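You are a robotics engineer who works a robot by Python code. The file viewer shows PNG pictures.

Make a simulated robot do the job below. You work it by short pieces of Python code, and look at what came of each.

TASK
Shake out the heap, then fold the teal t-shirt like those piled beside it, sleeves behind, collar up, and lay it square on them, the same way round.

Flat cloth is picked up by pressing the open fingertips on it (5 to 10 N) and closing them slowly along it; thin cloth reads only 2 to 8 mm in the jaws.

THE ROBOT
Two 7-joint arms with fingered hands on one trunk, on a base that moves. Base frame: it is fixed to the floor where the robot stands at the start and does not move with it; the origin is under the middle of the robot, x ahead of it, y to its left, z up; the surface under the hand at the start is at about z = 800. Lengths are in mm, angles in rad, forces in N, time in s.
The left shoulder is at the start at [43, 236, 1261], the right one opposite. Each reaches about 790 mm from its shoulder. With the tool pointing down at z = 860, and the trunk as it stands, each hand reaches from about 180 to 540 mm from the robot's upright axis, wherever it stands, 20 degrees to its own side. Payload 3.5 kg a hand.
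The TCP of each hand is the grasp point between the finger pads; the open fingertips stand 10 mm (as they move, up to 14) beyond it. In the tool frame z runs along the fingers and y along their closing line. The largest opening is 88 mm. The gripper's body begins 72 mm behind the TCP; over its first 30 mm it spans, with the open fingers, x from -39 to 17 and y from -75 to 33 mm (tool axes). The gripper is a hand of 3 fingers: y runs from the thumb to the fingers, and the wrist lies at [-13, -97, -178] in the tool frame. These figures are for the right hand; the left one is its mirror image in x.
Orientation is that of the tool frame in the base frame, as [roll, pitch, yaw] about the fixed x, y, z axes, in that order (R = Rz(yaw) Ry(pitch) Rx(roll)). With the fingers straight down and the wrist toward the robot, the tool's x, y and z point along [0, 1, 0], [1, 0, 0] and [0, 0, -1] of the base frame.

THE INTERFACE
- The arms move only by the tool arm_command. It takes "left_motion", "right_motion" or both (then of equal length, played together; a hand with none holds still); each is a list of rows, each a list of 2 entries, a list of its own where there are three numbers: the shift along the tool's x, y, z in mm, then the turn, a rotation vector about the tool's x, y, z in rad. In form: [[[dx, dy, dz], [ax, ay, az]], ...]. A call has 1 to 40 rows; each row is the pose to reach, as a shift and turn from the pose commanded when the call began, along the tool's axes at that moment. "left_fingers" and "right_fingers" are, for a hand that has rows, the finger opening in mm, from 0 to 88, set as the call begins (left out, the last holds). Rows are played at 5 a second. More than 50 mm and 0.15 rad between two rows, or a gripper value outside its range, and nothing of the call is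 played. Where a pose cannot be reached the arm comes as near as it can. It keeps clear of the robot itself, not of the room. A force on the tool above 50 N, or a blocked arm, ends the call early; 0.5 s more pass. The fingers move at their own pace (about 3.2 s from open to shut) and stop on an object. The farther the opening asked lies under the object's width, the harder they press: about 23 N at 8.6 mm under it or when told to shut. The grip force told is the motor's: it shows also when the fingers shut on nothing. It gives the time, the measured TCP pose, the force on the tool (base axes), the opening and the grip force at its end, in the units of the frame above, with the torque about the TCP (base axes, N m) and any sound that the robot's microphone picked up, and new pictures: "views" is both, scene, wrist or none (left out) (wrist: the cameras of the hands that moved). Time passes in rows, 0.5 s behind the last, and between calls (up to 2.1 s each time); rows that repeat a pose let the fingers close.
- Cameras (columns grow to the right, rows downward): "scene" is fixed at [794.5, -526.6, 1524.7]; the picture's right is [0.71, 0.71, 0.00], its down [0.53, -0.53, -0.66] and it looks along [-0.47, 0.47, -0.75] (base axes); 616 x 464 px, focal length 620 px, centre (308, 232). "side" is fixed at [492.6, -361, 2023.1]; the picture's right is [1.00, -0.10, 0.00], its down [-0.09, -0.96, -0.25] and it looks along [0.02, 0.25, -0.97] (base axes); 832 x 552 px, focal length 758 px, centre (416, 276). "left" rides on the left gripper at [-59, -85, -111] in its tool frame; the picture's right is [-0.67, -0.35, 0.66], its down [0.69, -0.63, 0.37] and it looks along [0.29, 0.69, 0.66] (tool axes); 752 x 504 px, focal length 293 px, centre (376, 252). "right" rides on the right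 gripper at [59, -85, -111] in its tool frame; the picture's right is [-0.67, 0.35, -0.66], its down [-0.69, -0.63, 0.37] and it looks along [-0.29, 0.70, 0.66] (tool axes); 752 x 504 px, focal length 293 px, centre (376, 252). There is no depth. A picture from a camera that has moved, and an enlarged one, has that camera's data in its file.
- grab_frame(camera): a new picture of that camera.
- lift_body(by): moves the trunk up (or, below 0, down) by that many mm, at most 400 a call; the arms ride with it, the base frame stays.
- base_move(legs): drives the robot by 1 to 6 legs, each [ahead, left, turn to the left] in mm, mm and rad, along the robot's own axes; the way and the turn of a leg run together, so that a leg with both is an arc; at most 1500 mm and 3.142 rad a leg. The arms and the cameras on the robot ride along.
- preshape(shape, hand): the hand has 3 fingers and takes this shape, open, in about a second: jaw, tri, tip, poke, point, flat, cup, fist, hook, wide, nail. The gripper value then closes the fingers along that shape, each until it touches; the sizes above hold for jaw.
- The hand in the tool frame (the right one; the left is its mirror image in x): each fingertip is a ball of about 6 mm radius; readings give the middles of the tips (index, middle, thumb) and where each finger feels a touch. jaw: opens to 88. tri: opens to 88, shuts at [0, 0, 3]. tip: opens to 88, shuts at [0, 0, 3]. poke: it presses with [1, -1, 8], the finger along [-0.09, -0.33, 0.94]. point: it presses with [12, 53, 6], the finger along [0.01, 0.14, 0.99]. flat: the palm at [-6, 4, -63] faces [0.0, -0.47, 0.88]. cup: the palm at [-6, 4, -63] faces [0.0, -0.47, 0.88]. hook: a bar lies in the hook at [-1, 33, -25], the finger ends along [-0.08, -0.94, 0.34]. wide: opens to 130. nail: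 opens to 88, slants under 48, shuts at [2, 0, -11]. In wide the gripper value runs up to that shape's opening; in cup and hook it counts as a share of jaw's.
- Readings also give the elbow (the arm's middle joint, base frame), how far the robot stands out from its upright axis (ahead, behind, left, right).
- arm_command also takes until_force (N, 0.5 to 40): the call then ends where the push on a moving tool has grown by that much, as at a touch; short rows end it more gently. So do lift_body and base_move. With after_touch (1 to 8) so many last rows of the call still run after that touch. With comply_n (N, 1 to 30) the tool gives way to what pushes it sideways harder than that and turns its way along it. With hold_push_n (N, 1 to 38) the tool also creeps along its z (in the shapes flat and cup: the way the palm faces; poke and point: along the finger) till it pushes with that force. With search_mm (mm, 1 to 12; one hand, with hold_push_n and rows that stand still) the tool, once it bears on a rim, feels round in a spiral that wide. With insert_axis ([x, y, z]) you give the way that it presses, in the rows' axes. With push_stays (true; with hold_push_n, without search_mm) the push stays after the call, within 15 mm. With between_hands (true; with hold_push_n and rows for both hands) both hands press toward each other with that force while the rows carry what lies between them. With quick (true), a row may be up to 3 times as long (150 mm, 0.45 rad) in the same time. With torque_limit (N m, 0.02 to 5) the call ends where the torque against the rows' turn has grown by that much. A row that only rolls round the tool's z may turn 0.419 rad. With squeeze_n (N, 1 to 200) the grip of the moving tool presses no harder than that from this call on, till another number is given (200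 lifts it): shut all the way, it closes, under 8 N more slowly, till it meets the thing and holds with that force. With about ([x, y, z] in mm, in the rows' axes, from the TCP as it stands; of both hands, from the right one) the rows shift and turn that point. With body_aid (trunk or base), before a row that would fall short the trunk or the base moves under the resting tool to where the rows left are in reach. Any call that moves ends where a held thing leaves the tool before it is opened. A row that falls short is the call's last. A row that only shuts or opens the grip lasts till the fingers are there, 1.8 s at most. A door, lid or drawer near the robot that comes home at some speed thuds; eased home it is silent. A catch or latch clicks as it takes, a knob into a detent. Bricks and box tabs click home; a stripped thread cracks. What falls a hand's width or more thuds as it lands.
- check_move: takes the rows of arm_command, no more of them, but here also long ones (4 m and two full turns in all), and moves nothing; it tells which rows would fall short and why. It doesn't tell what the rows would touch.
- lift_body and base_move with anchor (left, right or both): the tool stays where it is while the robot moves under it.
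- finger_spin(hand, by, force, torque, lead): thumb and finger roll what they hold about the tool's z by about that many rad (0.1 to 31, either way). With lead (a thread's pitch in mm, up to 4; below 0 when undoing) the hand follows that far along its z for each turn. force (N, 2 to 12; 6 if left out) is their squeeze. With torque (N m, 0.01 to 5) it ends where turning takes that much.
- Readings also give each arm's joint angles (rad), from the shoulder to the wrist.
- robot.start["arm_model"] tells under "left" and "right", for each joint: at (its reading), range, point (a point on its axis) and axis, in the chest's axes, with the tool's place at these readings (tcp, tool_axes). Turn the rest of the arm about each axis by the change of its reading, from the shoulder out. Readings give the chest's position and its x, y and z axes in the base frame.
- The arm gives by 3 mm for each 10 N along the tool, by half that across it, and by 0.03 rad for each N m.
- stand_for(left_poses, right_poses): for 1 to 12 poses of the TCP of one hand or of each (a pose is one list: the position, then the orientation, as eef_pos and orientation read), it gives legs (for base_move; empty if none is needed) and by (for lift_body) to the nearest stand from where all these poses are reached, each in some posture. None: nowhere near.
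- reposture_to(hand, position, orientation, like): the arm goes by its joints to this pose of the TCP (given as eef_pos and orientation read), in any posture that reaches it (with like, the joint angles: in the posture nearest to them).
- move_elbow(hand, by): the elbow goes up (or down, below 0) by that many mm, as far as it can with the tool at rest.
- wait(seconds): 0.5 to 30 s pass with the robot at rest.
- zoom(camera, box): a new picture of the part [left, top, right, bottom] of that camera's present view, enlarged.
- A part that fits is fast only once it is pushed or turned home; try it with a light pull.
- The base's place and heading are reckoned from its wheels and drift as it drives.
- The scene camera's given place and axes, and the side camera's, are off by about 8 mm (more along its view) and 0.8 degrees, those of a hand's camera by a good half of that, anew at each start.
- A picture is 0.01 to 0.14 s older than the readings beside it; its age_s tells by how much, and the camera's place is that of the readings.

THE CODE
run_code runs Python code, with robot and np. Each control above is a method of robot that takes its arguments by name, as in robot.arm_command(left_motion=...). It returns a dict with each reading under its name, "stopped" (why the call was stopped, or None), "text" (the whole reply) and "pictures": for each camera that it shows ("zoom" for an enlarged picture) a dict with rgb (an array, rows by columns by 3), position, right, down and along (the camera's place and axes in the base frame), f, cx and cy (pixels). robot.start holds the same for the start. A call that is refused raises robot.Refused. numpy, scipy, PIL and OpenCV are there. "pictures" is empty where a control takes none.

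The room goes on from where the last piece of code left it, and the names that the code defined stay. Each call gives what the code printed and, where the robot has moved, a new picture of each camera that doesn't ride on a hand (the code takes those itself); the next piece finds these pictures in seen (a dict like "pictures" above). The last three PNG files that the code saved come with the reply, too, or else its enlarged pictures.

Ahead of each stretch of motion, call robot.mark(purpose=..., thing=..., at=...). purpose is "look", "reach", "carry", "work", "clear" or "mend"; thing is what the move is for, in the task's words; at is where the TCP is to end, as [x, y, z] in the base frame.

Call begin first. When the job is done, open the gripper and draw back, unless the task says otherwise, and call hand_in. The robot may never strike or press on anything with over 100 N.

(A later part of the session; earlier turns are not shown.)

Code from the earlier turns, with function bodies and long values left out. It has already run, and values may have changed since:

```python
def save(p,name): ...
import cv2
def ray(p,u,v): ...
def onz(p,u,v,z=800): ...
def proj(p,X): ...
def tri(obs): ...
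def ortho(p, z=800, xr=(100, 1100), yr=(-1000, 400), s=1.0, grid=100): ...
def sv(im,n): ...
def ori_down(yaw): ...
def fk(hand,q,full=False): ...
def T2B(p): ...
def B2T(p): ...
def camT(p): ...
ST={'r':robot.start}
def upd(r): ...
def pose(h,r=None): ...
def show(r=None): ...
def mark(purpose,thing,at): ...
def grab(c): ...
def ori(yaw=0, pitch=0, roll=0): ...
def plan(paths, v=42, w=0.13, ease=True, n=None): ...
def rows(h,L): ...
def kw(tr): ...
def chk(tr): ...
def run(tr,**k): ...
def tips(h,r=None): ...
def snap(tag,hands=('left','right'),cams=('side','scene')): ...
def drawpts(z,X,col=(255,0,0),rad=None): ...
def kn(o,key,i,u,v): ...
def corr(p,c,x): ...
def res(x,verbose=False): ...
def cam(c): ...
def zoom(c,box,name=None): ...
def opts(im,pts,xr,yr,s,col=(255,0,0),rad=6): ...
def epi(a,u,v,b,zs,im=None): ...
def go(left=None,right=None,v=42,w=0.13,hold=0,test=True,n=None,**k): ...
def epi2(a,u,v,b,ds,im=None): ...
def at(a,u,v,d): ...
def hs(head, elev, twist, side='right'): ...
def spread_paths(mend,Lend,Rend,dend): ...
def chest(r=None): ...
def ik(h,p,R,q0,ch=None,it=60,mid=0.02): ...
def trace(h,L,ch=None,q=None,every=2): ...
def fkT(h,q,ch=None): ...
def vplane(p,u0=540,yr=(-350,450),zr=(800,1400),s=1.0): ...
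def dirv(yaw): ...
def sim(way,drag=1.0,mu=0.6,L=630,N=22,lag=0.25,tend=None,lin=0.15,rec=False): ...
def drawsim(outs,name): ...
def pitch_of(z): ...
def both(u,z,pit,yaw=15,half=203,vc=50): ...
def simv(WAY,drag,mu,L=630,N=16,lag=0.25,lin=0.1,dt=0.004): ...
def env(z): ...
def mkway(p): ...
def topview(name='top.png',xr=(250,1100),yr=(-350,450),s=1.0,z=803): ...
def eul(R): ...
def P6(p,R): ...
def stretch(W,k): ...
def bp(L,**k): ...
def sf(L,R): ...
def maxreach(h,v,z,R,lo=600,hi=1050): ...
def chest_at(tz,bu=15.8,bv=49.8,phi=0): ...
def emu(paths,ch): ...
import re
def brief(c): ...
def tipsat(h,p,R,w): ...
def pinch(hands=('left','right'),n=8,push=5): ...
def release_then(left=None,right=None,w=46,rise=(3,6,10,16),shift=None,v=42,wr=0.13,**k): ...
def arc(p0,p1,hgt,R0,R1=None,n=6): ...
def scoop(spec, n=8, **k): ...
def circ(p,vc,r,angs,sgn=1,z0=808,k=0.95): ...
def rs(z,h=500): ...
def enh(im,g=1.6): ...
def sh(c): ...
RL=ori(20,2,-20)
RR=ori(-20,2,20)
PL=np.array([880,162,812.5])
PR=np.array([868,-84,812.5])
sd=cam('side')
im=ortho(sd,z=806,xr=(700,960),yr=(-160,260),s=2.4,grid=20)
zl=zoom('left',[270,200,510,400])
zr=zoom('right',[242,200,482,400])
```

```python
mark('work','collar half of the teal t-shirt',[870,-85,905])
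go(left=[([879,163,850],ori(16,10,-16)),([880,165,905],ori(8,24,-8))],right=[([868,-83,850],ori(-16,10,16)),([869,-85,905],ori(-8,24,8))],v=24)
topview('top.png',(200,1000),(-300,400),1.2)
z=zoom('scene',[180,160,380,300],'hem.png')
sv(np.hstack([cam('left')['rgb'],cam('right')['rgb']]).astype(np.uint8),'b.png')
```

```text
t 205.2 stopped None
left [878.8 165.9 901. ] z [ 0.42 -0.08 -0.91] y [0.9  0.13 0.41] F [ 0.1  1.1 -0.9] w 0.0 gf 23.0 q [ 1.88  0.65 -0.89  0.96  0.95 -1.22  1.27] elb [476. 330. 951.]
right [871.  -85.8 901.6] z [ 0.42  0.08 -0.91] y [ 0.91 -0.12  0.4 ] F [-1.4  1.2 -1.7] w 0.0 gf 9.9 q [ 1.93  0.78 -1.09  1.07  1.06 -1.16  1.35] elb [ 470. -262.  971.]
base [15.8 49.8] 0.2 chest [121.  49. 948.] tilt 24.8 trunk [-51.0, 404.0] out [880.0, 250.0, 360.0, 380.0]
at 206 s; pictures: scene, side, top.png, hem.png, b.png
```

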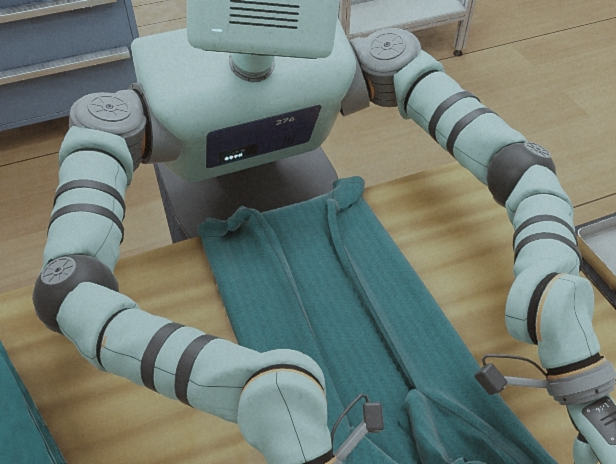

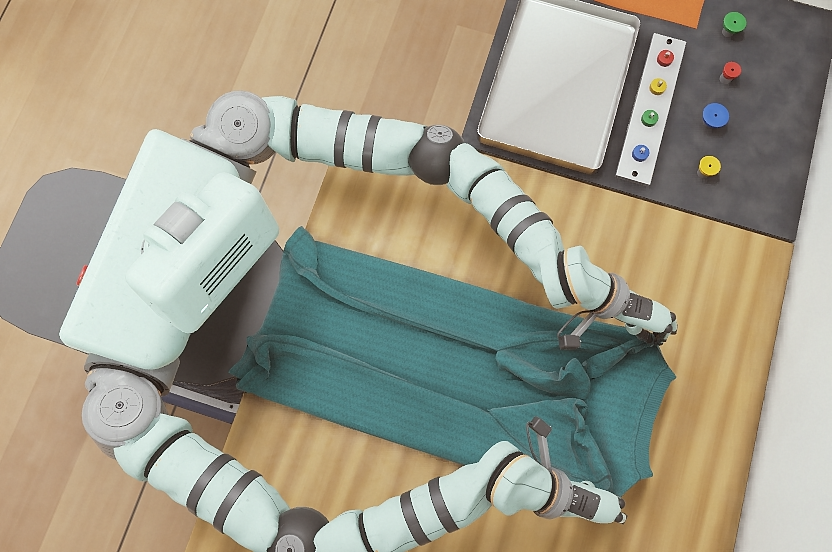

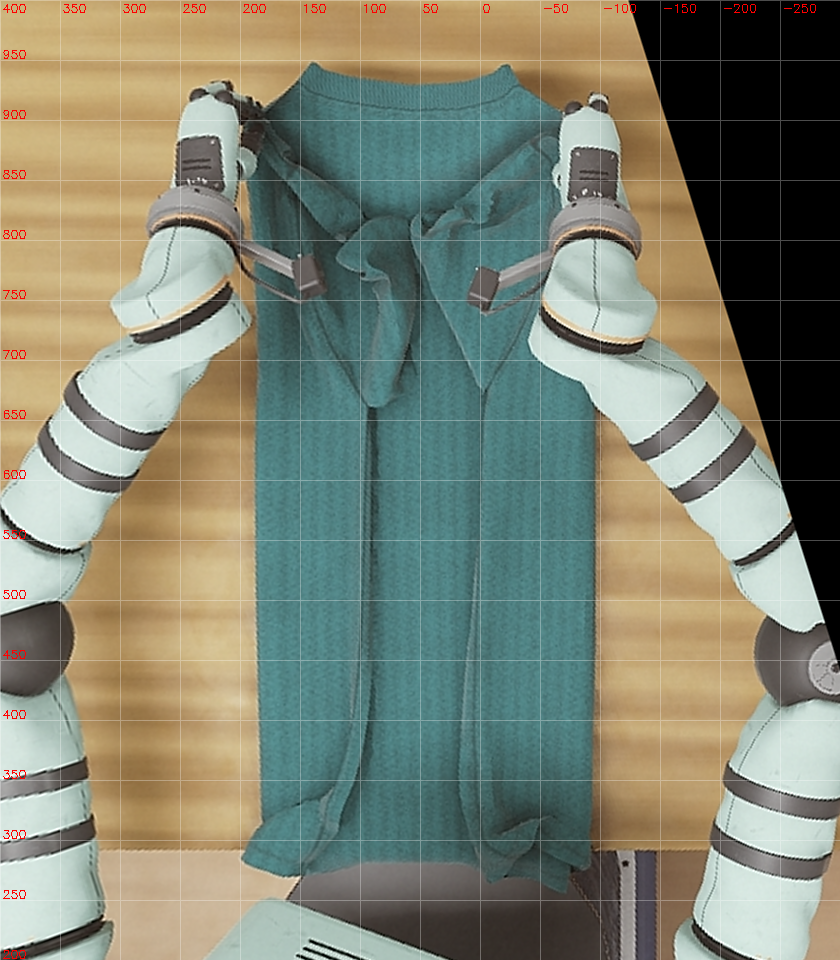

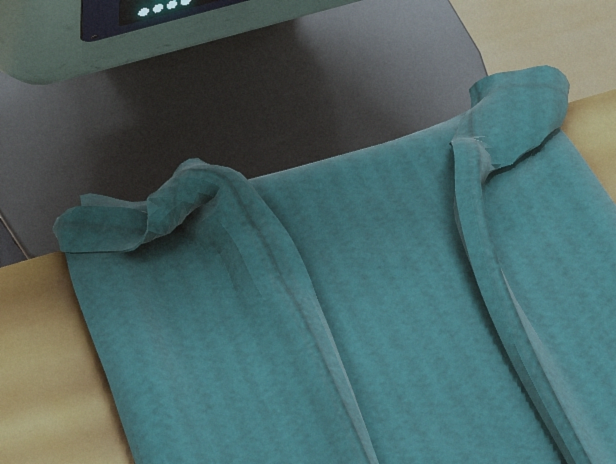

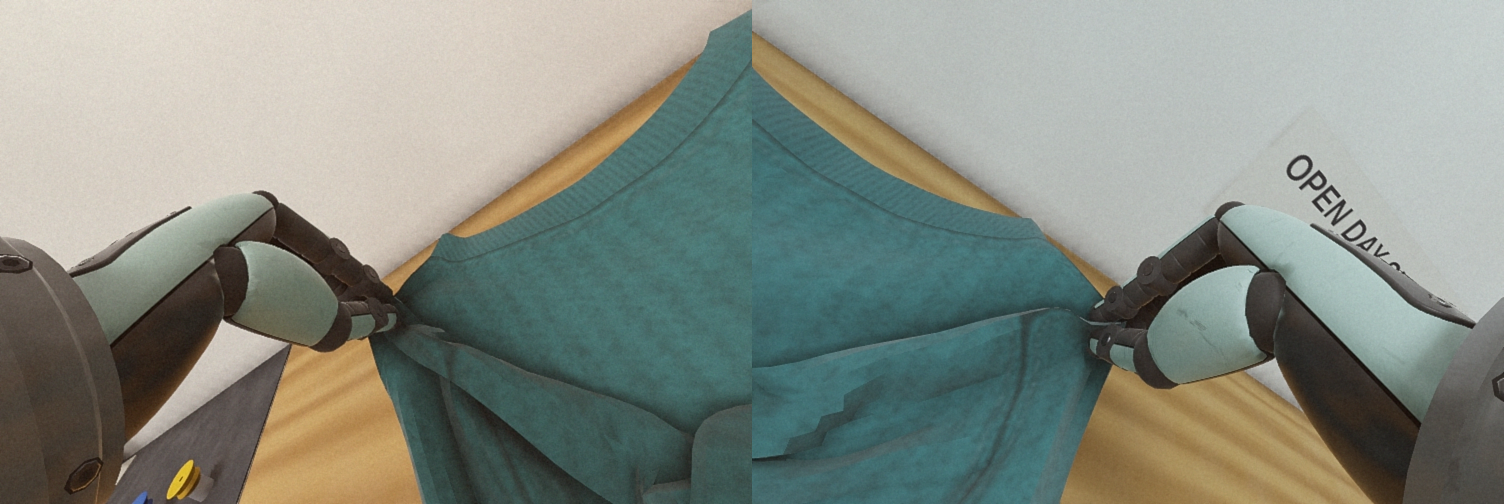

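```python
def lr(u,z,pit,yaw=0,du=9,vl=166,vr=-86,roll=0):
    return (np.array([u+du/2,vl,z],float),ori(-yaw,pit,-roll)),(np.array([u-du/2,vr,z],float),ori(yaw,pit,roll))
def P2(L,**k):
    s=[lr(*x,**k) for x in L]; return {'left':[a for a,b in s],'right':[b for a,b in s]}
up=[(825,960,28,0),(770,1010,32,5),(715,1050,35,10)]
print('up',brief(chk(P2(up))))
for back in (150,200,240,280):
    ch=chest_at(-275,15.8-back)
    for yaw in (10,25,40):
        dn=[(715-back,1050,35,10),(440,1010,35,yaw),(370,935,35,yaw),(325,870,35,yaw),(290,825,35,yaw)]
        gr=[(715-back,1050,35,10),(440,1010,35,yaw),(290,825,35,yaw),(255,820,50,yaw),(280,805,50,yaw)]
        print(back,yaw,brief(emu(P2(dn),ch))[:200],'||',brief(emu(P2(gr),ch))[:200])
```

```text
up ok
150 10 left hand would fall short: row 3, 4, 5 (row 3: joint 4 at its end (1 is at the shoulder); short by 41.0 mm and 0.0 rad / right hand would fall short: row 3, 4, 5 (row 3: joint 4 at its end (1 is at t || left hand would fall short: row 3, 4, 5 (row 3: joint 4 at its end (1 is at the shoulder); short by 174.0 mm and 0.0 rad / right hand would fall short: row 3, 4, 5 (row 3: joint 4 at its end (1 is at 
150 25 left hand would fall short: row 3, 4, 5 (row 3: joint 4 at its end (1 is at the shoulder); short by 30.0 mm and 0.0 rad / right hand would fall short: row 3, 4, 5 (row 3: joint 4 at its end (1 is at t || left hand would fall short: row 3, 4, 5 (row 3: joint 4 at its end (1 is at the shoulder); short by 164.0 mm and 0.0 rad / right hand would fall short: row 3, 4, 5 (row 3: joint 4 at its end (1 is at 
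150 40 left hand would fall short: row 4, 5 (row 4: joint 4 at its end (1 is at the shoulder); short by 77.0 mm and 0.0 rad / right hand would fall short: row 3, 4, 5 (row 3: joint 4 at its end (1 is at the  || left hand would fall short: row 3, 4, 5 (row 3: joint 4 at its end (1 is at the shoulder); short by 130.0 mm and 0.0 rad / right hand would fall short: row 3, 4, 5 (row 3: joint 4 at its end (1 is at 
200 10 left hand would fall short: row 4, 5 (row 4: joint 4 at its end (1 is at the shoulder); short by 66.0 mm and 0.0 rad / right hand would fall short: row 3, 4, 5 (row 3: joint 4 at its end (1 is at the  || left hand would fall short: row 3, 4, 5 (row 3: joint 4 at its end (1 is at the shoulder); short by 116.0 mm and 0.0 rad / right hand would fall short: row 3, 4, 5 (row 3: joint 4 at its end (1 is at 
200 25 left hand would fall short: row 4, 5 (row 4: joint 4 at its end (1 is at the shoulder); short by 50.0 mm and 0.0 rad / right hand would fall short: row 4, 5 (row 4: joint 4 at its end (1 is at the sho || left hand would fall short: row 3, 4, 5 (row 3: joint 4 at its end (1 is at the shoulder); short by 104.0 mm and 0.0 rad / right hand would fall short: row 3, 4, 5 (row 3: joint 4 at its end (1 is at 
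200 40 left hand would fall short: row 4, 5 (row 4: joint 4 at its end (1 is at the shoulder); short by 9.0 mm and 0.0 rad / right hand would fall short: row 4, 5 (row 4: joint 4 at its end (1 is at the shou || left hand would fall short: row 3, 4, 5 (row 3: joint 4 at its end (1 is at the shoulder); short by 64.0 mm and 0.0 rad / right hand would fall short: row 3, 4, 5 (row 3: joint 4 at its end (1 is at t
240 10 left hand would fall short: row 4, 5 (row 4: joint 4 at its end (1 is at the shoulder); short by 6.0 mm and 0.0 rad / right hand would fall short: row 4, 5 (row 4: joint 4 at its end (1 is at the shou || left hand would fall short: row 3, 4, 5 (row 3: joint 4 at its end (1 is at the shoulder); short by 58.0 mm and 0.0 rad / right hand would fall short: row 3, 4, 5 (row 3: joint 4 at its end (1 is at t
240 25 left hand would fall short: row 5 (row 5: joint 4 at its end (1 is at the shoulder); short by 46.0 mm and 0.0 rad / right hand would fall short: row 4, 5 (row 4: joint 4 at its end (1 is at the should || left hand would fall short: row 3, 4, 5 (row 3: joint 4 at its end (1 is at the shoulder); short by 46.0 mm and 0.0 rad / right hand would fall short: row 3, 4, 5 (row 3: joint 4 at its end (1 is at t
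240 40 right hand would fall short: row 5 (row 5: joint 4 at its end (1 is at the shoulder); short by 13.0 mm and 0.0 rad || left hand would fall short: row 4 (row 4: joint 4 at its end (1 is at the shoulder); short by 34.0 mm and 0.262 rad / right hand would fall short: row 3, 4, 5 (row 3: joint 4 at its end (1 is at the s
280 10 right hand would fall short: row 5 (row 5: joint 4 at its end (1 is at the shoulder); short by 15.0 mm and 0.0 rad || left hand would fall short: row 4, 5 (row 4: joint 4 at its end (1 is at the shoulder); short by 33.0 mm and 0.262 rad / right hand would fall short: row 3, 4, 5 (row 3: joint 4 at its end (1 is at th
280 25 ok || left hand would fall short: row 4 (row 4: joint 4 at its end (1 is at the shoulder); short by 26.0 mm and 0.192 rad / right hand would fall short: row 4, 5 (row 4: joint 4 at its end (1 is at the shou
280 40 ok || ok
at 206 s; pictures: scene, side
```

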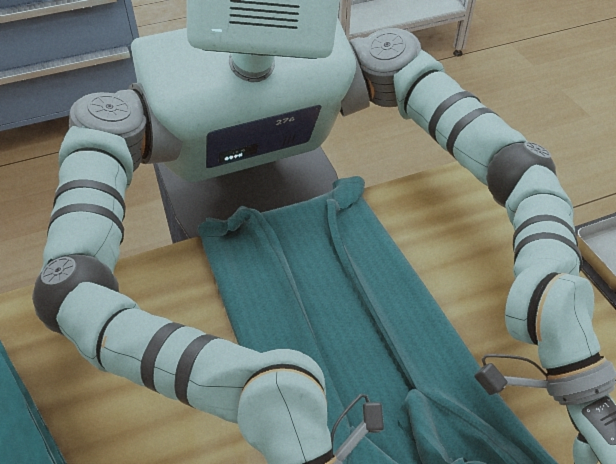

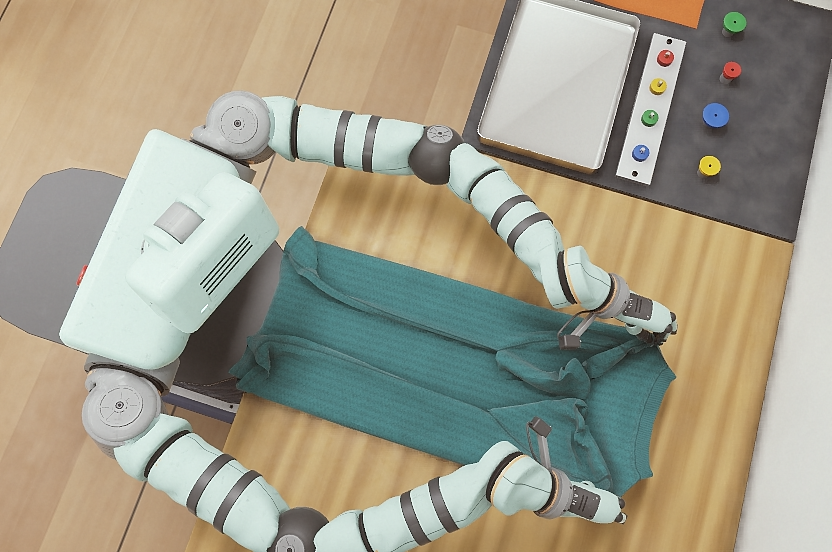

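```python
for tz in (-150,-75,0):
  for back in (60,120,180,240):
    ch=chest_at(tz,15.8-back); o=[]
    for yaw in (15,30):
        dn=[(680-back,1065,35,10),(440,1010,35,yaw),(370,935,35,yaw),(325,870,35,yaw),(290,825,35,yaw)]
        gr=[(680-back,1065,35,10),(440,1010,35,yaw),(290,825,35,yaw),(255,820,50,yaw),(280,805,50,yaw)]
        f=lambda c:'ok' if 'short' not in c else '|'.join(x[:1]+':'+re.search(r'short: row ([\d, ]+)',x).group(1)+sh(x) for x in c.split(' | ') if 'short' in x)
        o.append((yaw,f(emu(P2(dn),ch)),f(emu(P2(gr),ch))))
    print(tz,back,o)
sc=cam('scene'); sd=cam('side')
a=ortho(sc,z=0,xr=(-1500,600),yr=(-1100,1500),s=0.3,grid=200); b=ortho(sd,z=0,xr=(-1500,600),yr=(-1100,1500),s=0.3,grid=200)
sv(np.hstack([a,b]),'a.png')
```

```text
-150 60 [(15, 'l:3, 4, 5 101|r:2, 3, 4, 5 21', 'l:3, 4, 5 237|r:2, 3, 4, 5 21'), (30, 'l:3, 4, 5 77|r:3, 4, 5 98', 'l:3, 4, 5 211|r:3, 4, 5 234')]
-150 120 [(15, 'l:4, 5 31|r:3, 4, 5 19', 'r:3, 4, 5 138'), (30, 'ok', 'ok')]
-150 180 [(15, 'ok', 'ok'), (30, 'ok', 'ok')]
-150 240 [(15, 'ok', 'ok'), (30, 'ok', 'ok')]
-75 60 [(15, 'l:5 28|r:5 27', 'l:3, 4, 5 28|r:3, 4, 5 28'), (30, 'l:5 19|r:5 27', 'l:3, 4, 5 19|r:3, 4, 5 28')]
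-75 120 [(15, 'ok', 'l:4, 5 28*|r:4, 5 33*'), (30, 'ok', 'l:4, 5 20*|r:4 14*')]
-75 180 [(15, 'ok', 'ok'), (30, 'ok', 'ok')]
-75 240 [(15, 'ok', 'ok'), (30, 'ok', 'ok')]
0 60 [(15, 'l:4, 5 27|r:4, 5 38', 'l:3, 4, 5 85|r:3, 4, 5 95'), (30, 'l:4, 5 26|r:4, 5 6', 'l:3, 4, 5 83|r:3, 4, 5 62')]
0 120 [(15, 'l:5 18|r:5 7', 'l:3, 4, 5 18|r:3, 4, 5 7'), (30, 'ok', 'l:4, 5 29*|r:4, 5 34*')]
0 180 [(15, 'ok', 'l:4 11*|r:4 9*'), (30, 'ok', 'ok')]
0 240 [(15, 'ok', 'ok'), (30, 'ok', 'ok')]
at 206 s; pictures: scene, side, a.png
```

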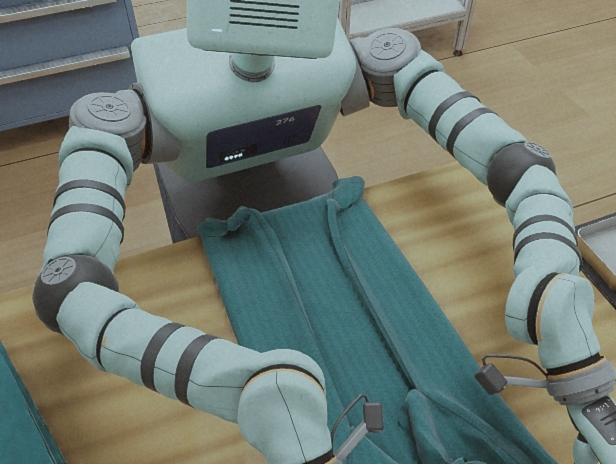

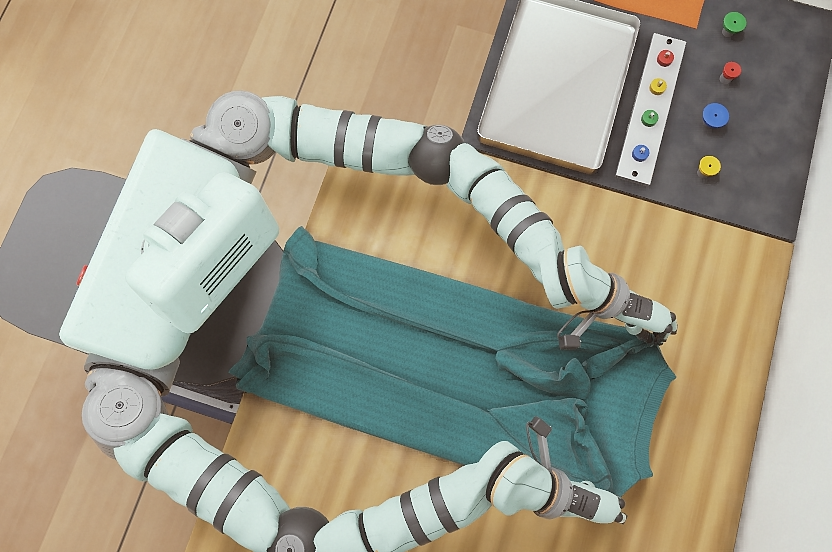

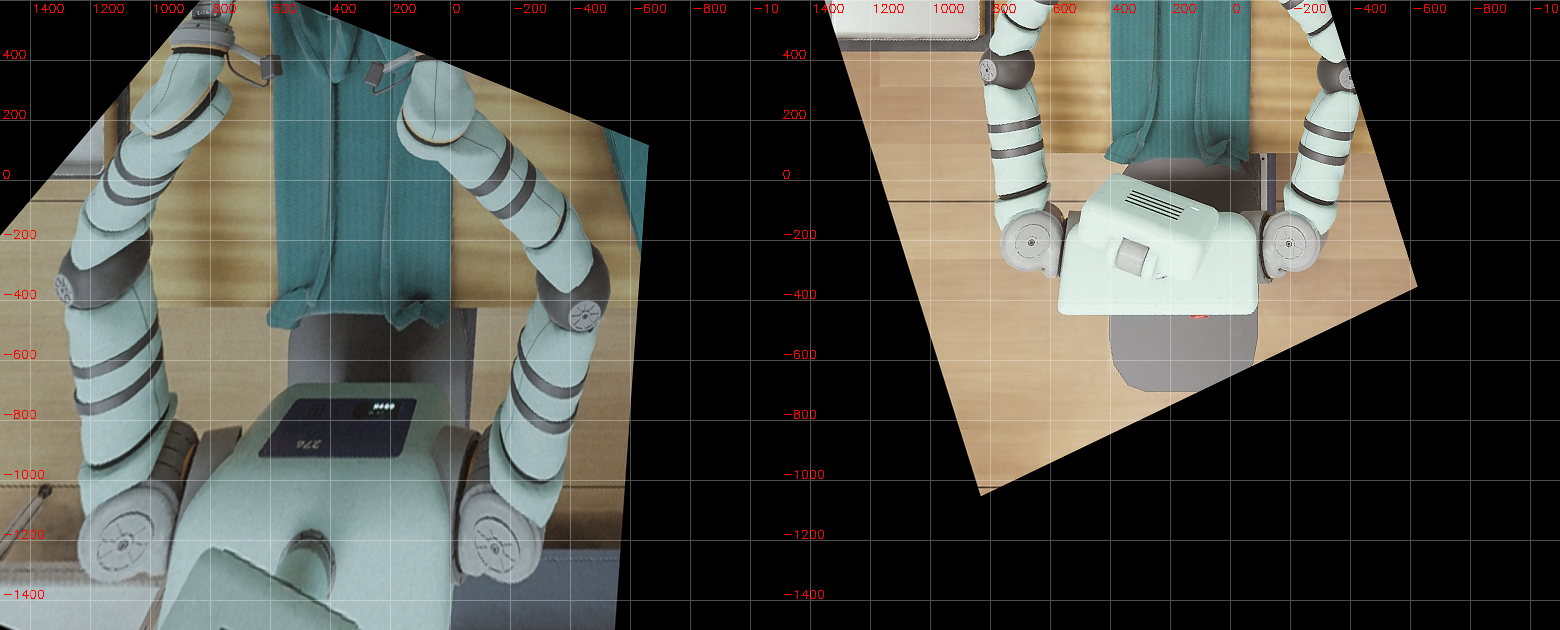

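```python
dn=[(425,1012,38,10),(370,935,42,14),(325,870,45,16),(290,825,45,16),(255,820,50,16),(280,805,50,16)]
print(brief(emu(P2(dn),chest_at(-275,15.8-340))))
mark('work','collar half of the teal t-shirt',[300,-86,825])
go(**P2([(828,955,30,0),(765,1012,38,10)]),v=30)
topview('top.png',(200,1000),(-300,400),1.2)
sv(np.hstack([cam('left')['rgb'],cam('right')['rgb']]).astype(np.uint8),'b.png')
```

```text
ok
t 208.0 stopped None
left [ 768.7  166.8 1011.4] z [ 0.61 -0.11 -0.79] y [ 0.77 -0.14  0.62] F [ 0.9  1.2 -3.7] w 0.0 gf 22.4 q [ 1.83  1.   -0.8   1.68  1.02 -1.35  1.31] elb [441. 429. 971.]
right [ 760.   -85.4 1011.6] z [ 0.61  0.1  -0.78] y [0.77 0.13 0.62] F [-1.8  1.9 -2.2] w 0.0 gf 10.4 q [ 1.95  1.16 -1.01  1.74  1.05 -1.24  1.4 ] elb [ 420. -356. 1008.]
base [15.8 49.8] 0.2 chest [120.  49. 948.] tilt 24.7 trunk [-51.0, 404.0] out [770.0, 250.0, 450.0, 480.0]
at 208 s; pictures: scene, side, top.png, b.png
```

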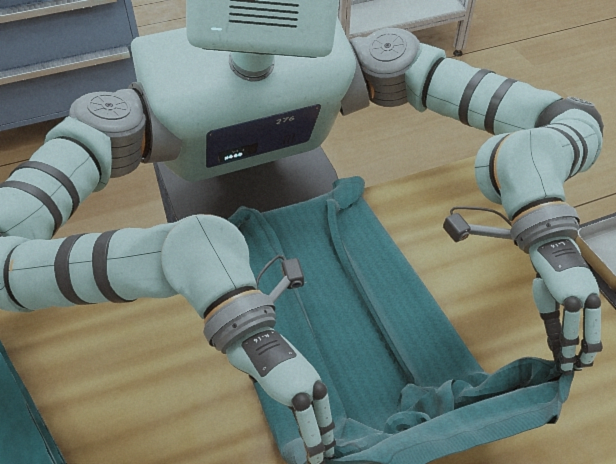

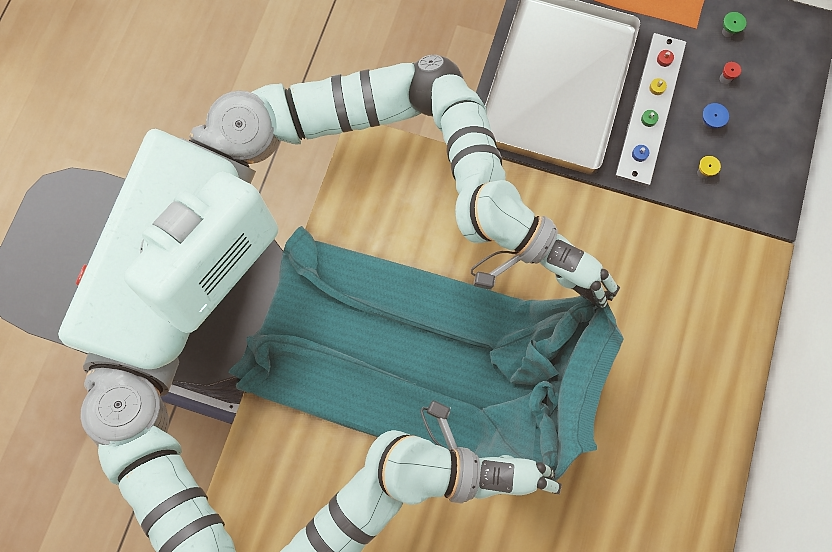

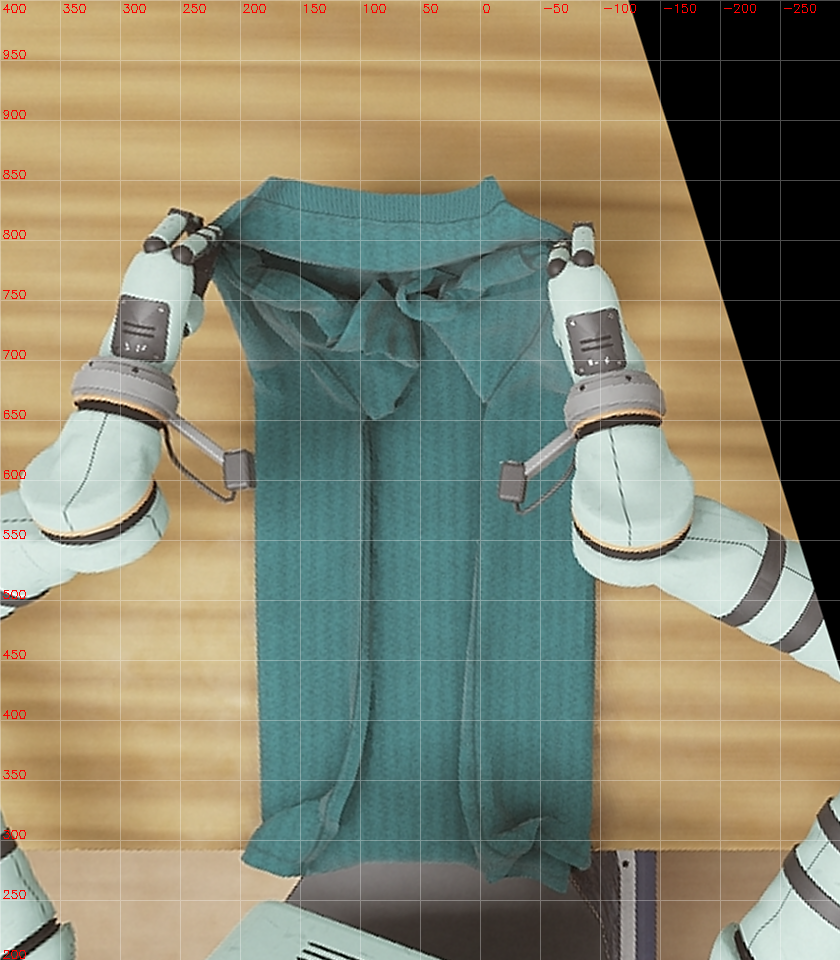

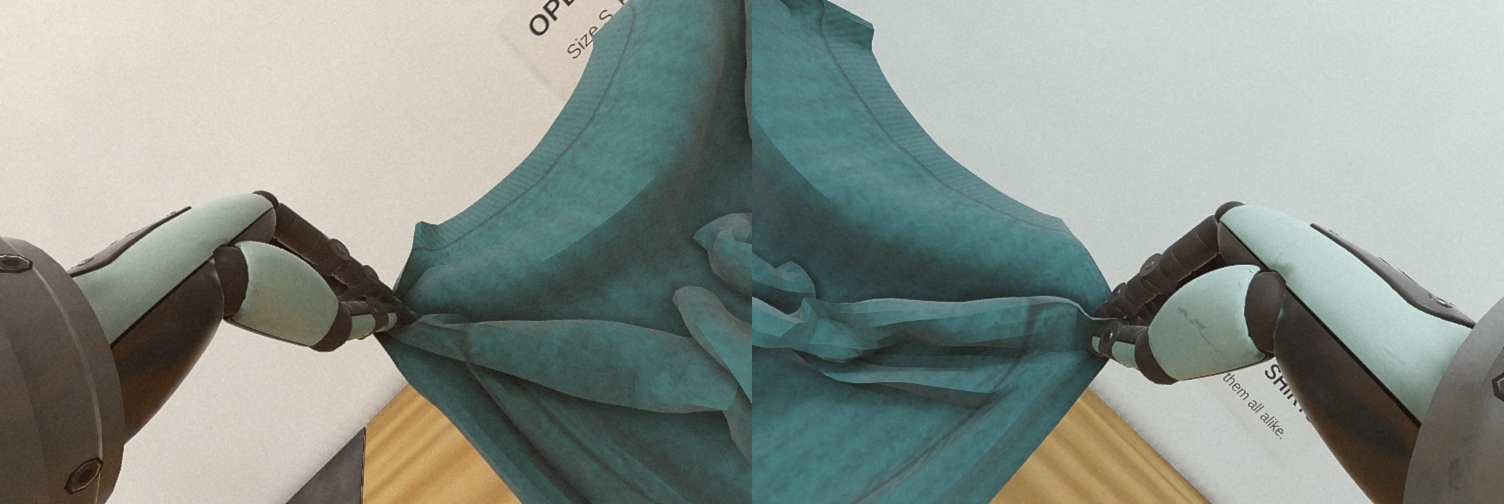

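```python
dn=[(440,1012,38,10),(370,935,42,14),(325,870,45,18),(290,825,45,18),(255,820,50,18),(280,805,50,18)]
print(brief(emu(P2(dn),chest_at(-275,15.8-325))))
r=upd(robot.base_move(legs=[[-325,0,0]])); show()
topview('top.png',(100,900),(-300,400),1.2)
sv(np.hstack([cam('left')['rgb'],cam('right')['rgb']]).astype(np.uint8),'b.png')
```

```text
ok
t 211.2 stopped None
left [ 447.9  167.4 1010.4] z [ 0.61 -0.11 -0.79] y [ 0.77 -0.14  0.62] F [ 0.4  0.2 -1.6] w 0.0 gf 22.6 q [ 1.83  1.   -0.8   1.68  1.02 -1.35  1.31] elb [120. 430. 971.]
right [ 438.2  -84.9 1010.6] z [ 0.61  0.1  -0.79] y [0.78 0.13 0.62] F [-1.5  0.8 -1.3] w 0.0 gf 9.6 q [ 1.95  1.16 -1.01  1.74  1.06 -1.24  1.4 ] elb [  97. -355. 1008.]
base [-302.9   51.5] 0.2 chest [-201.   51.  948.] tilt 24.8 trunk [-51.0, 404.0] out [770.0, 260.0, 450.0, 480.0]
at 212 s; pictures: scene, side, top.png, b.png
```

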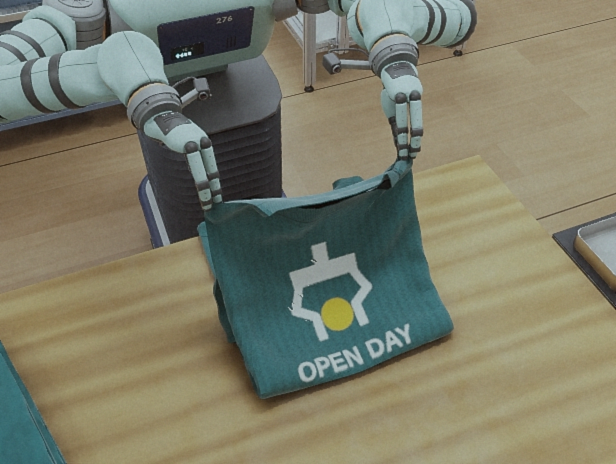

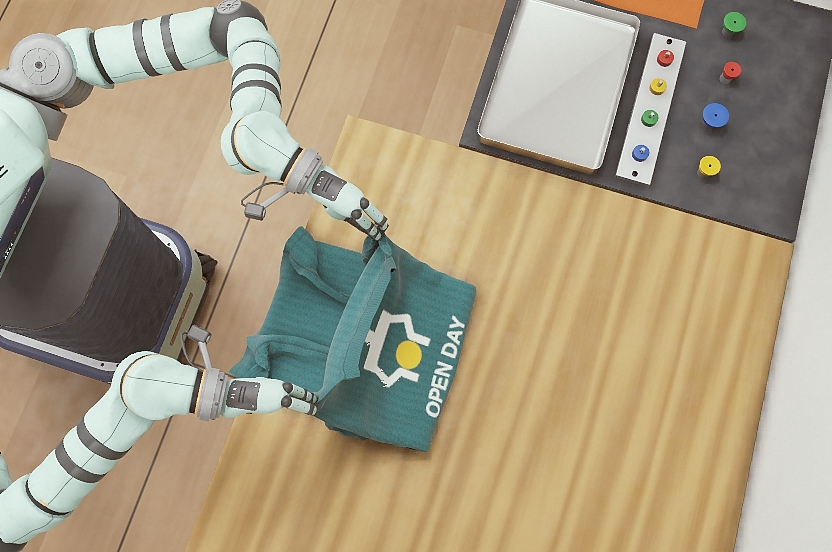

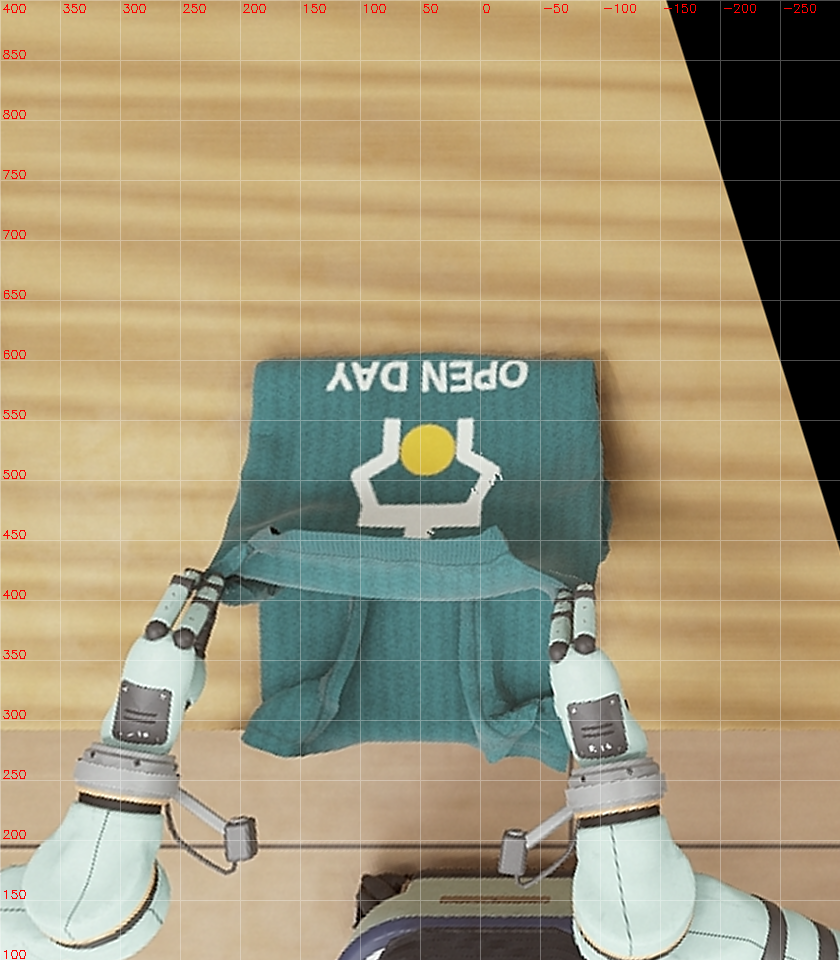

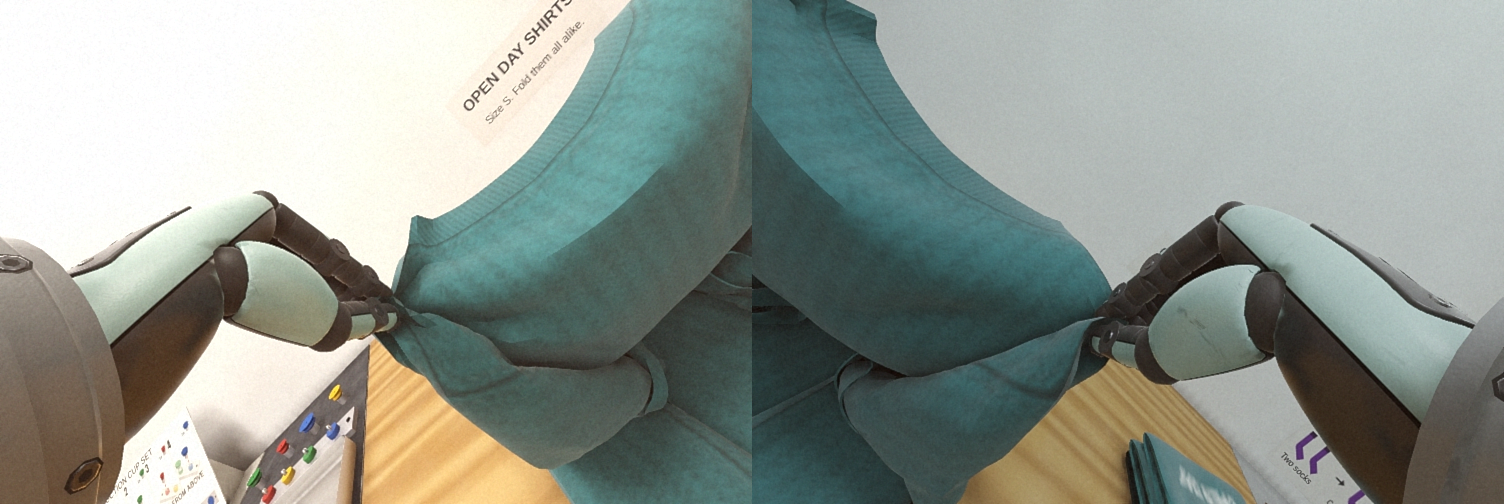

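```python
z1=zoom('scene',[170,180,370,410]); z2=zoom('side',[280,350,450,480])
sv(enh(np.hstack([rs(z1,640),rs(z2,640)]),1.6),'a.png')
z3=zoom('left',[376,250,752,504]); z4=zoom('right',[0,250,376,504])
sv(enh(np.hstack([rs(z3),rs(z4)]),1.8),'b.png')
sd=cam('side'); sc=cam('scene')
print(tips('left').round(),tips('right').round())
z5=zoom('side',[340,190,420,270]); z6=zoom('side',[265,365,345,445]); z7=zoom('scene',[370,110,450,190]); z8=zoom('scene',[170,160,250,240])
sv(np.hstack([rs({'rgb':drawpts(z,tips(h))},380) for z,h in((z5,'left'),(z6,'right'),(z7,'left'),(z8,'right'))]),'c.png')
```

```text
[[ 451.  162. 1009.]
 [ 450.  174. 1008.]
 [ 441.  167. 1002.]] [[ 439.  -80. 1009.]
 [ 440.  -95. 1007.]
 [ 432.  -86. 1002.]]
at 212 s; pictures: a.png, b.png
```

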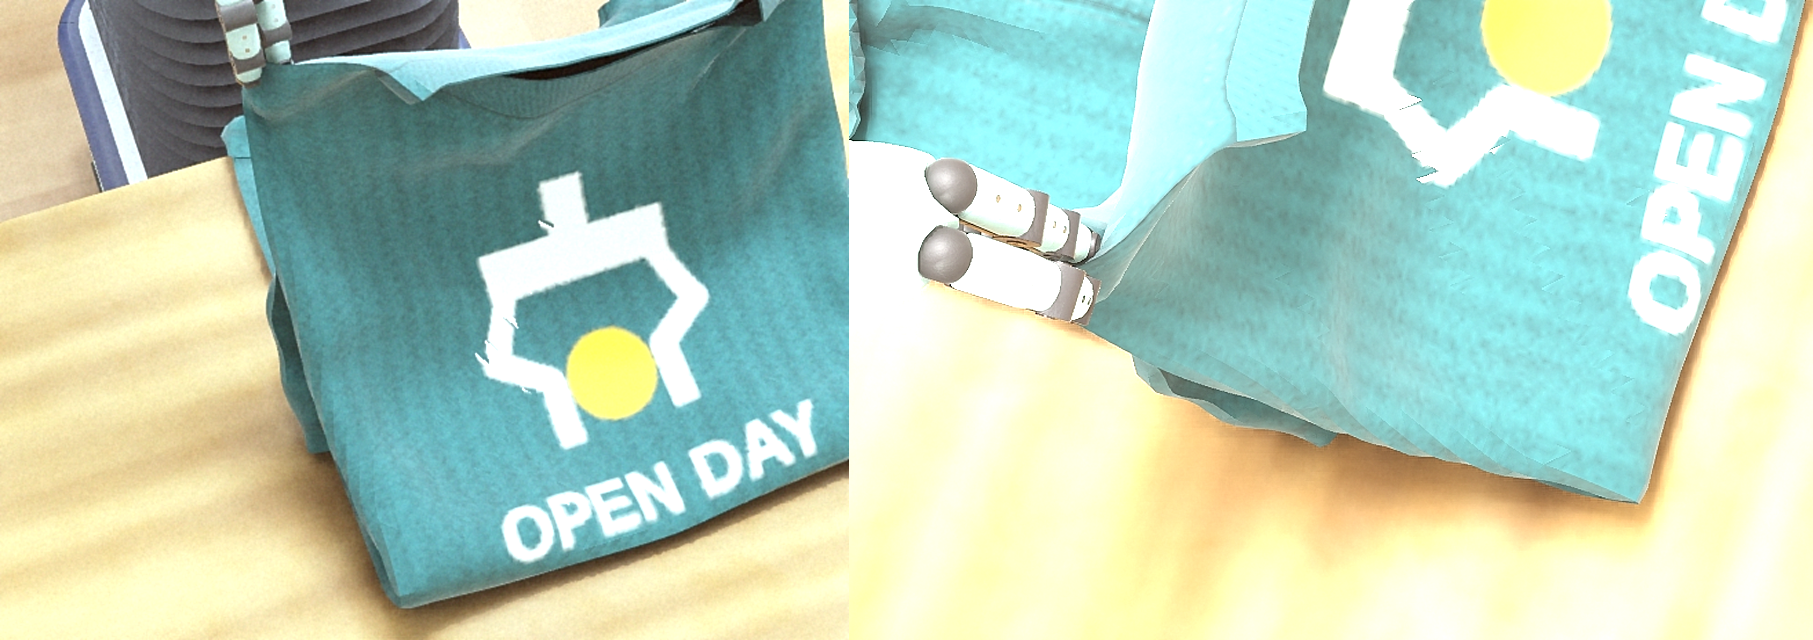

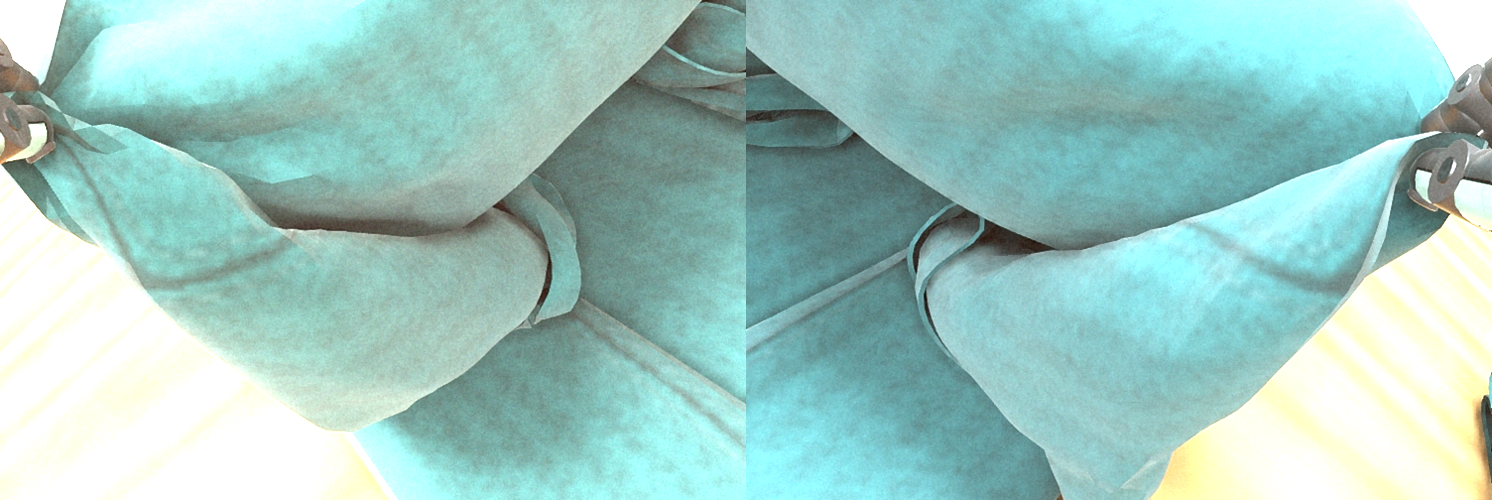

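```python
def zp(z,x,y,H=500):
    s=z['rgb'].shape[0]/H; return (z,x*s,y*s)
for zz in (810,850,890):
    print(zz,onz(*zp(z3,340,430),zz).round(),onz(*zp(z3,570,300),zz).round(),onz(*zp(z4,1165-746,490),zz).round(),onz(*zp(z4,1180-746,445),zz).round(),onz(*zp(z4,915-746,270),zz).round())
print(tri([zp(z1,315,452,640),zp(z2,1325-849,445,640)]),tri([zp(z1,268,315,640),zp(z2,1140-849,372,640)]))
sv(np.hstack([rs({'rgb':drawpts(z,tips(h))},380) for z,h in((z5,'left'),(z6,'right'),(z7,'left'),(z8,'right'))]),'c.png')
a=ortho(cam('left'),z=806,xr=(300,750),yr=(-150,300),s=1.4,grid=50); b=ortho(cam('right'),z=806,xr=(300,750),yr=(-200,250),s=1.4,grid=50)
sv(enh(np.hstack([a,b]),1.3),'a.png')
```

```text
810 [503. 187. 810.] [485.  93. 810.] [ 497. -127.  810.] [ 514. -124.  810.] [502.  -1. 810.]
850 [468. 177. 850.] [454.  99. 850.] [ 464. -114.  850.] [ 478. -111.  850.] [468.  -9. 850.]
890 [433. 168. 890.] [422. 106. 890.] [ 432. -100.  890.] [443. -98. 890.] [435. -16. 890.]
(array([ 500.84118196, -106.98162297,  810.07529063]), [np.float64(0.838620217866757), np.float64(0.8386202178667403)]) (array([ 441.65779869, -106.45870077,  847.39362993]), [np.float64(1.4302135362568555), np.float64(1.43021353625684)])
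at 212 s; pictures: a.png
```

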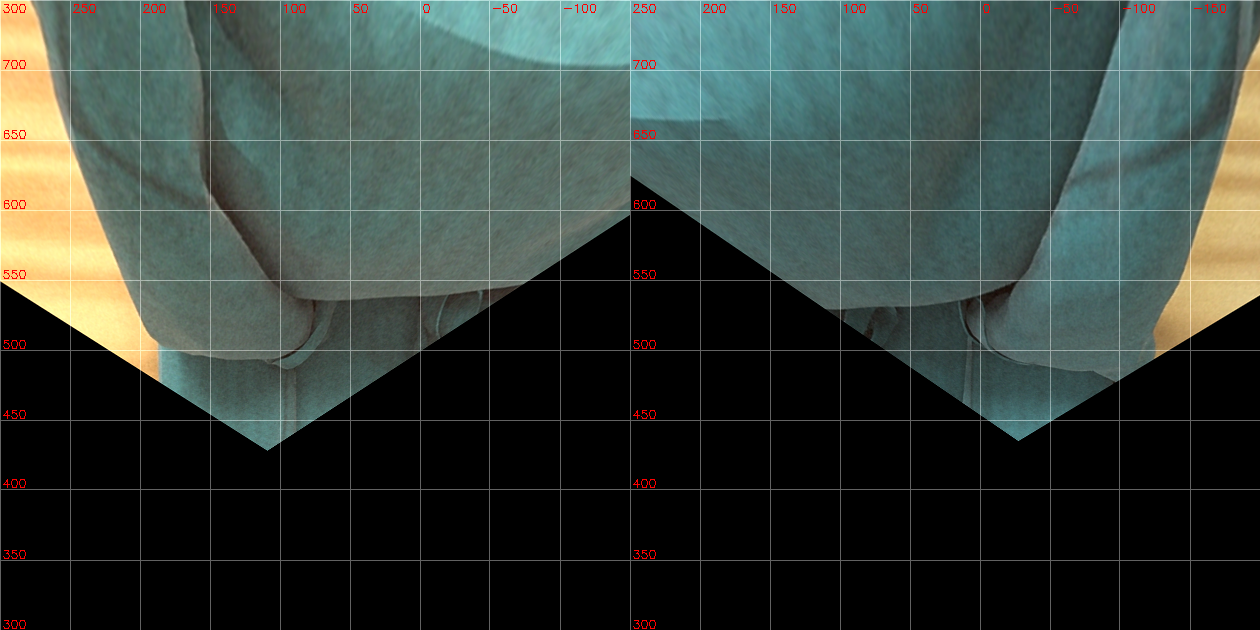

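```python
z5=zoom('side',[360,210,410,260]); z6=zoom('side',[285,380,335,430]); z7=zoom('scene',[385,130,435,180]); z8=zoom('scene',[188,178,238,228])
ims=[rs({'rgb':drawpts(z,tips(h))},380) for z,h in((z5,'left'),(z6,'right'),(z7,'left'),(z8,'right'))]
sv(np.hstack(ims),'b.png')
```

```text
at 212 s; pictures: none, as the robot has not moved
```

```python
print([i.shape for i in ims])
ims2=[cv2.resize(i,(380,380)) for i in ims]
sv(np.hstack(ims2),'b.png')
```

```text
[(380, 572, 3), (380, 572, 3), (380, 504, 3), (380, 504, 3)]
at 212 s; pictures: b.png
```

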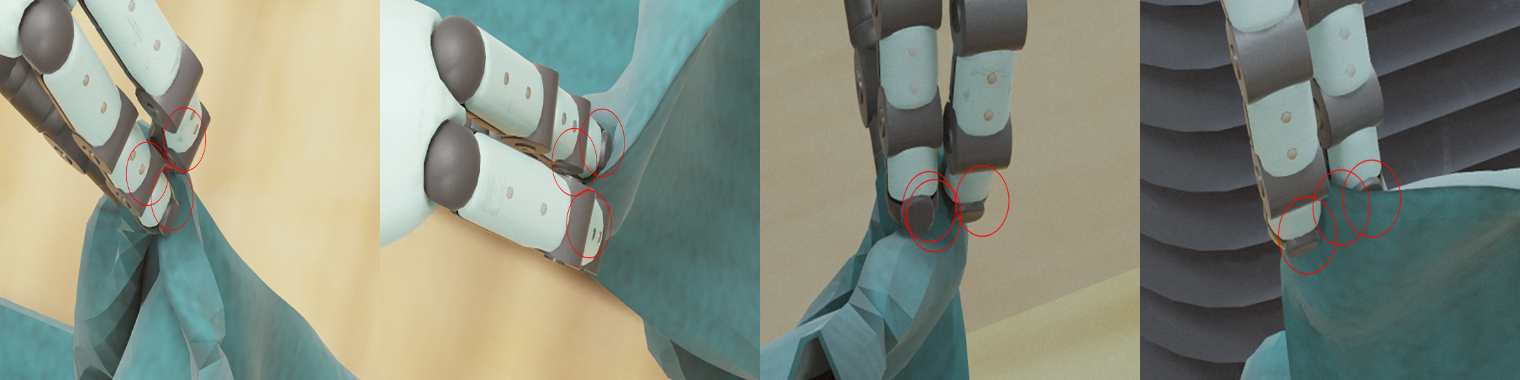

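```python
def path(L):
    o={'left':[],'right':[]}
    for (u,z,pit,yaw,vl,vr) in L:
        a,b=lr(u,z,pit,yaw,vl=vl,vr=vr); o['left'].append(a); o['right'].append(b)
    return o
for pe in (85,78,70):
  for yw in (10,20):
    L=[(390,955,50,12,163,-70),(345,898,65,yw,163,-66),(318,862,(65+pe)/2+3,yw,166,-76),(304,842,pe,yw,168,-84)]
    print(pe,yw,brief(chk(plan(path(L),v=28))))
    print('   ',brief(chk(path(L+[(262,822,pe,yw,168,-84),(276,805,pe,yw,168,-84)]))))
```

```text
85 10 ok
    ok
85 20 ok
    ok
78 10 ok
    ok
78 20 ok
    ok
70 10 ok
    ok
70 20 ok
    ok
at 212 s; pictures: scene, side
```

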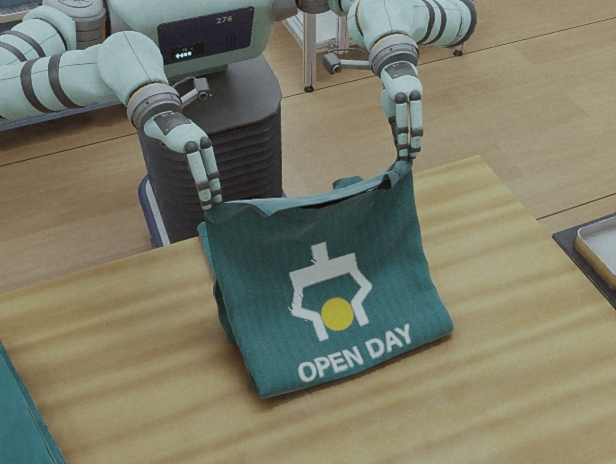

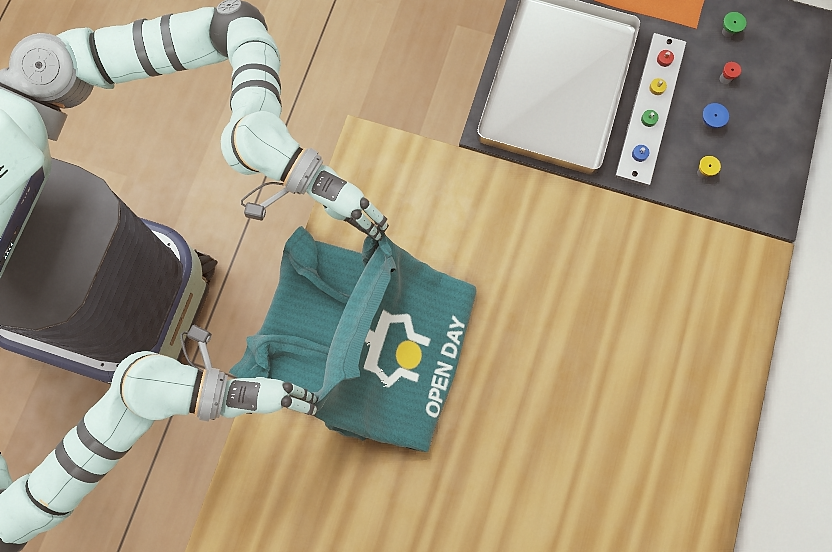

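```python
L=[(390,955,50,12,163,-70),(347,898,66,14,163,-66),(322,862,78,14,166,-76),(308,842,85,14,168,-84)]
go(**path(L),v=26,w=0.1)
topview('top.png',(150,700),(-220,320),1.7)
z1=zoom('scene',[170,150,470,400]); save(z1,'a.png')
sv(np.hstack([cam('left')['rgb'],cam('right')['rgb']]).astype(np.uint8),'b.png')
```

```text
t 214.9 stopped None
left [312.8 167.7 843.2] z [ 0.97 -0.24 -0.09] y [ 0.09 -0.02  1.  ] F [-0.2  0.4 -2.4] w 0.0 gf 23.2 q [ 0.92  0.93 -0.86  2.12 -0.92 -1.21  2.21] elb [  7. 484. 767.]
right [303.1 -83.8 842.6] z [ 0.97  0.24 -0.09] y [0.09 0.02 1.  ] F [-3.3  3.3  0.3] w 0.0 gf 10.7 q [ 1.06  1.1  -1.08  2.17 -0.81 -1.43  2.39] elb [  20. -405.  817.]
base [-302.8   51.6] 0.2 chest [-203.   51.  948.] tilt 24.7 trunk [-51.0, 404.0] out [630.0, 260.0, 500.0, 520.0]
at 215 s; pictures: scene, side, top.png, a.png, b.png
```

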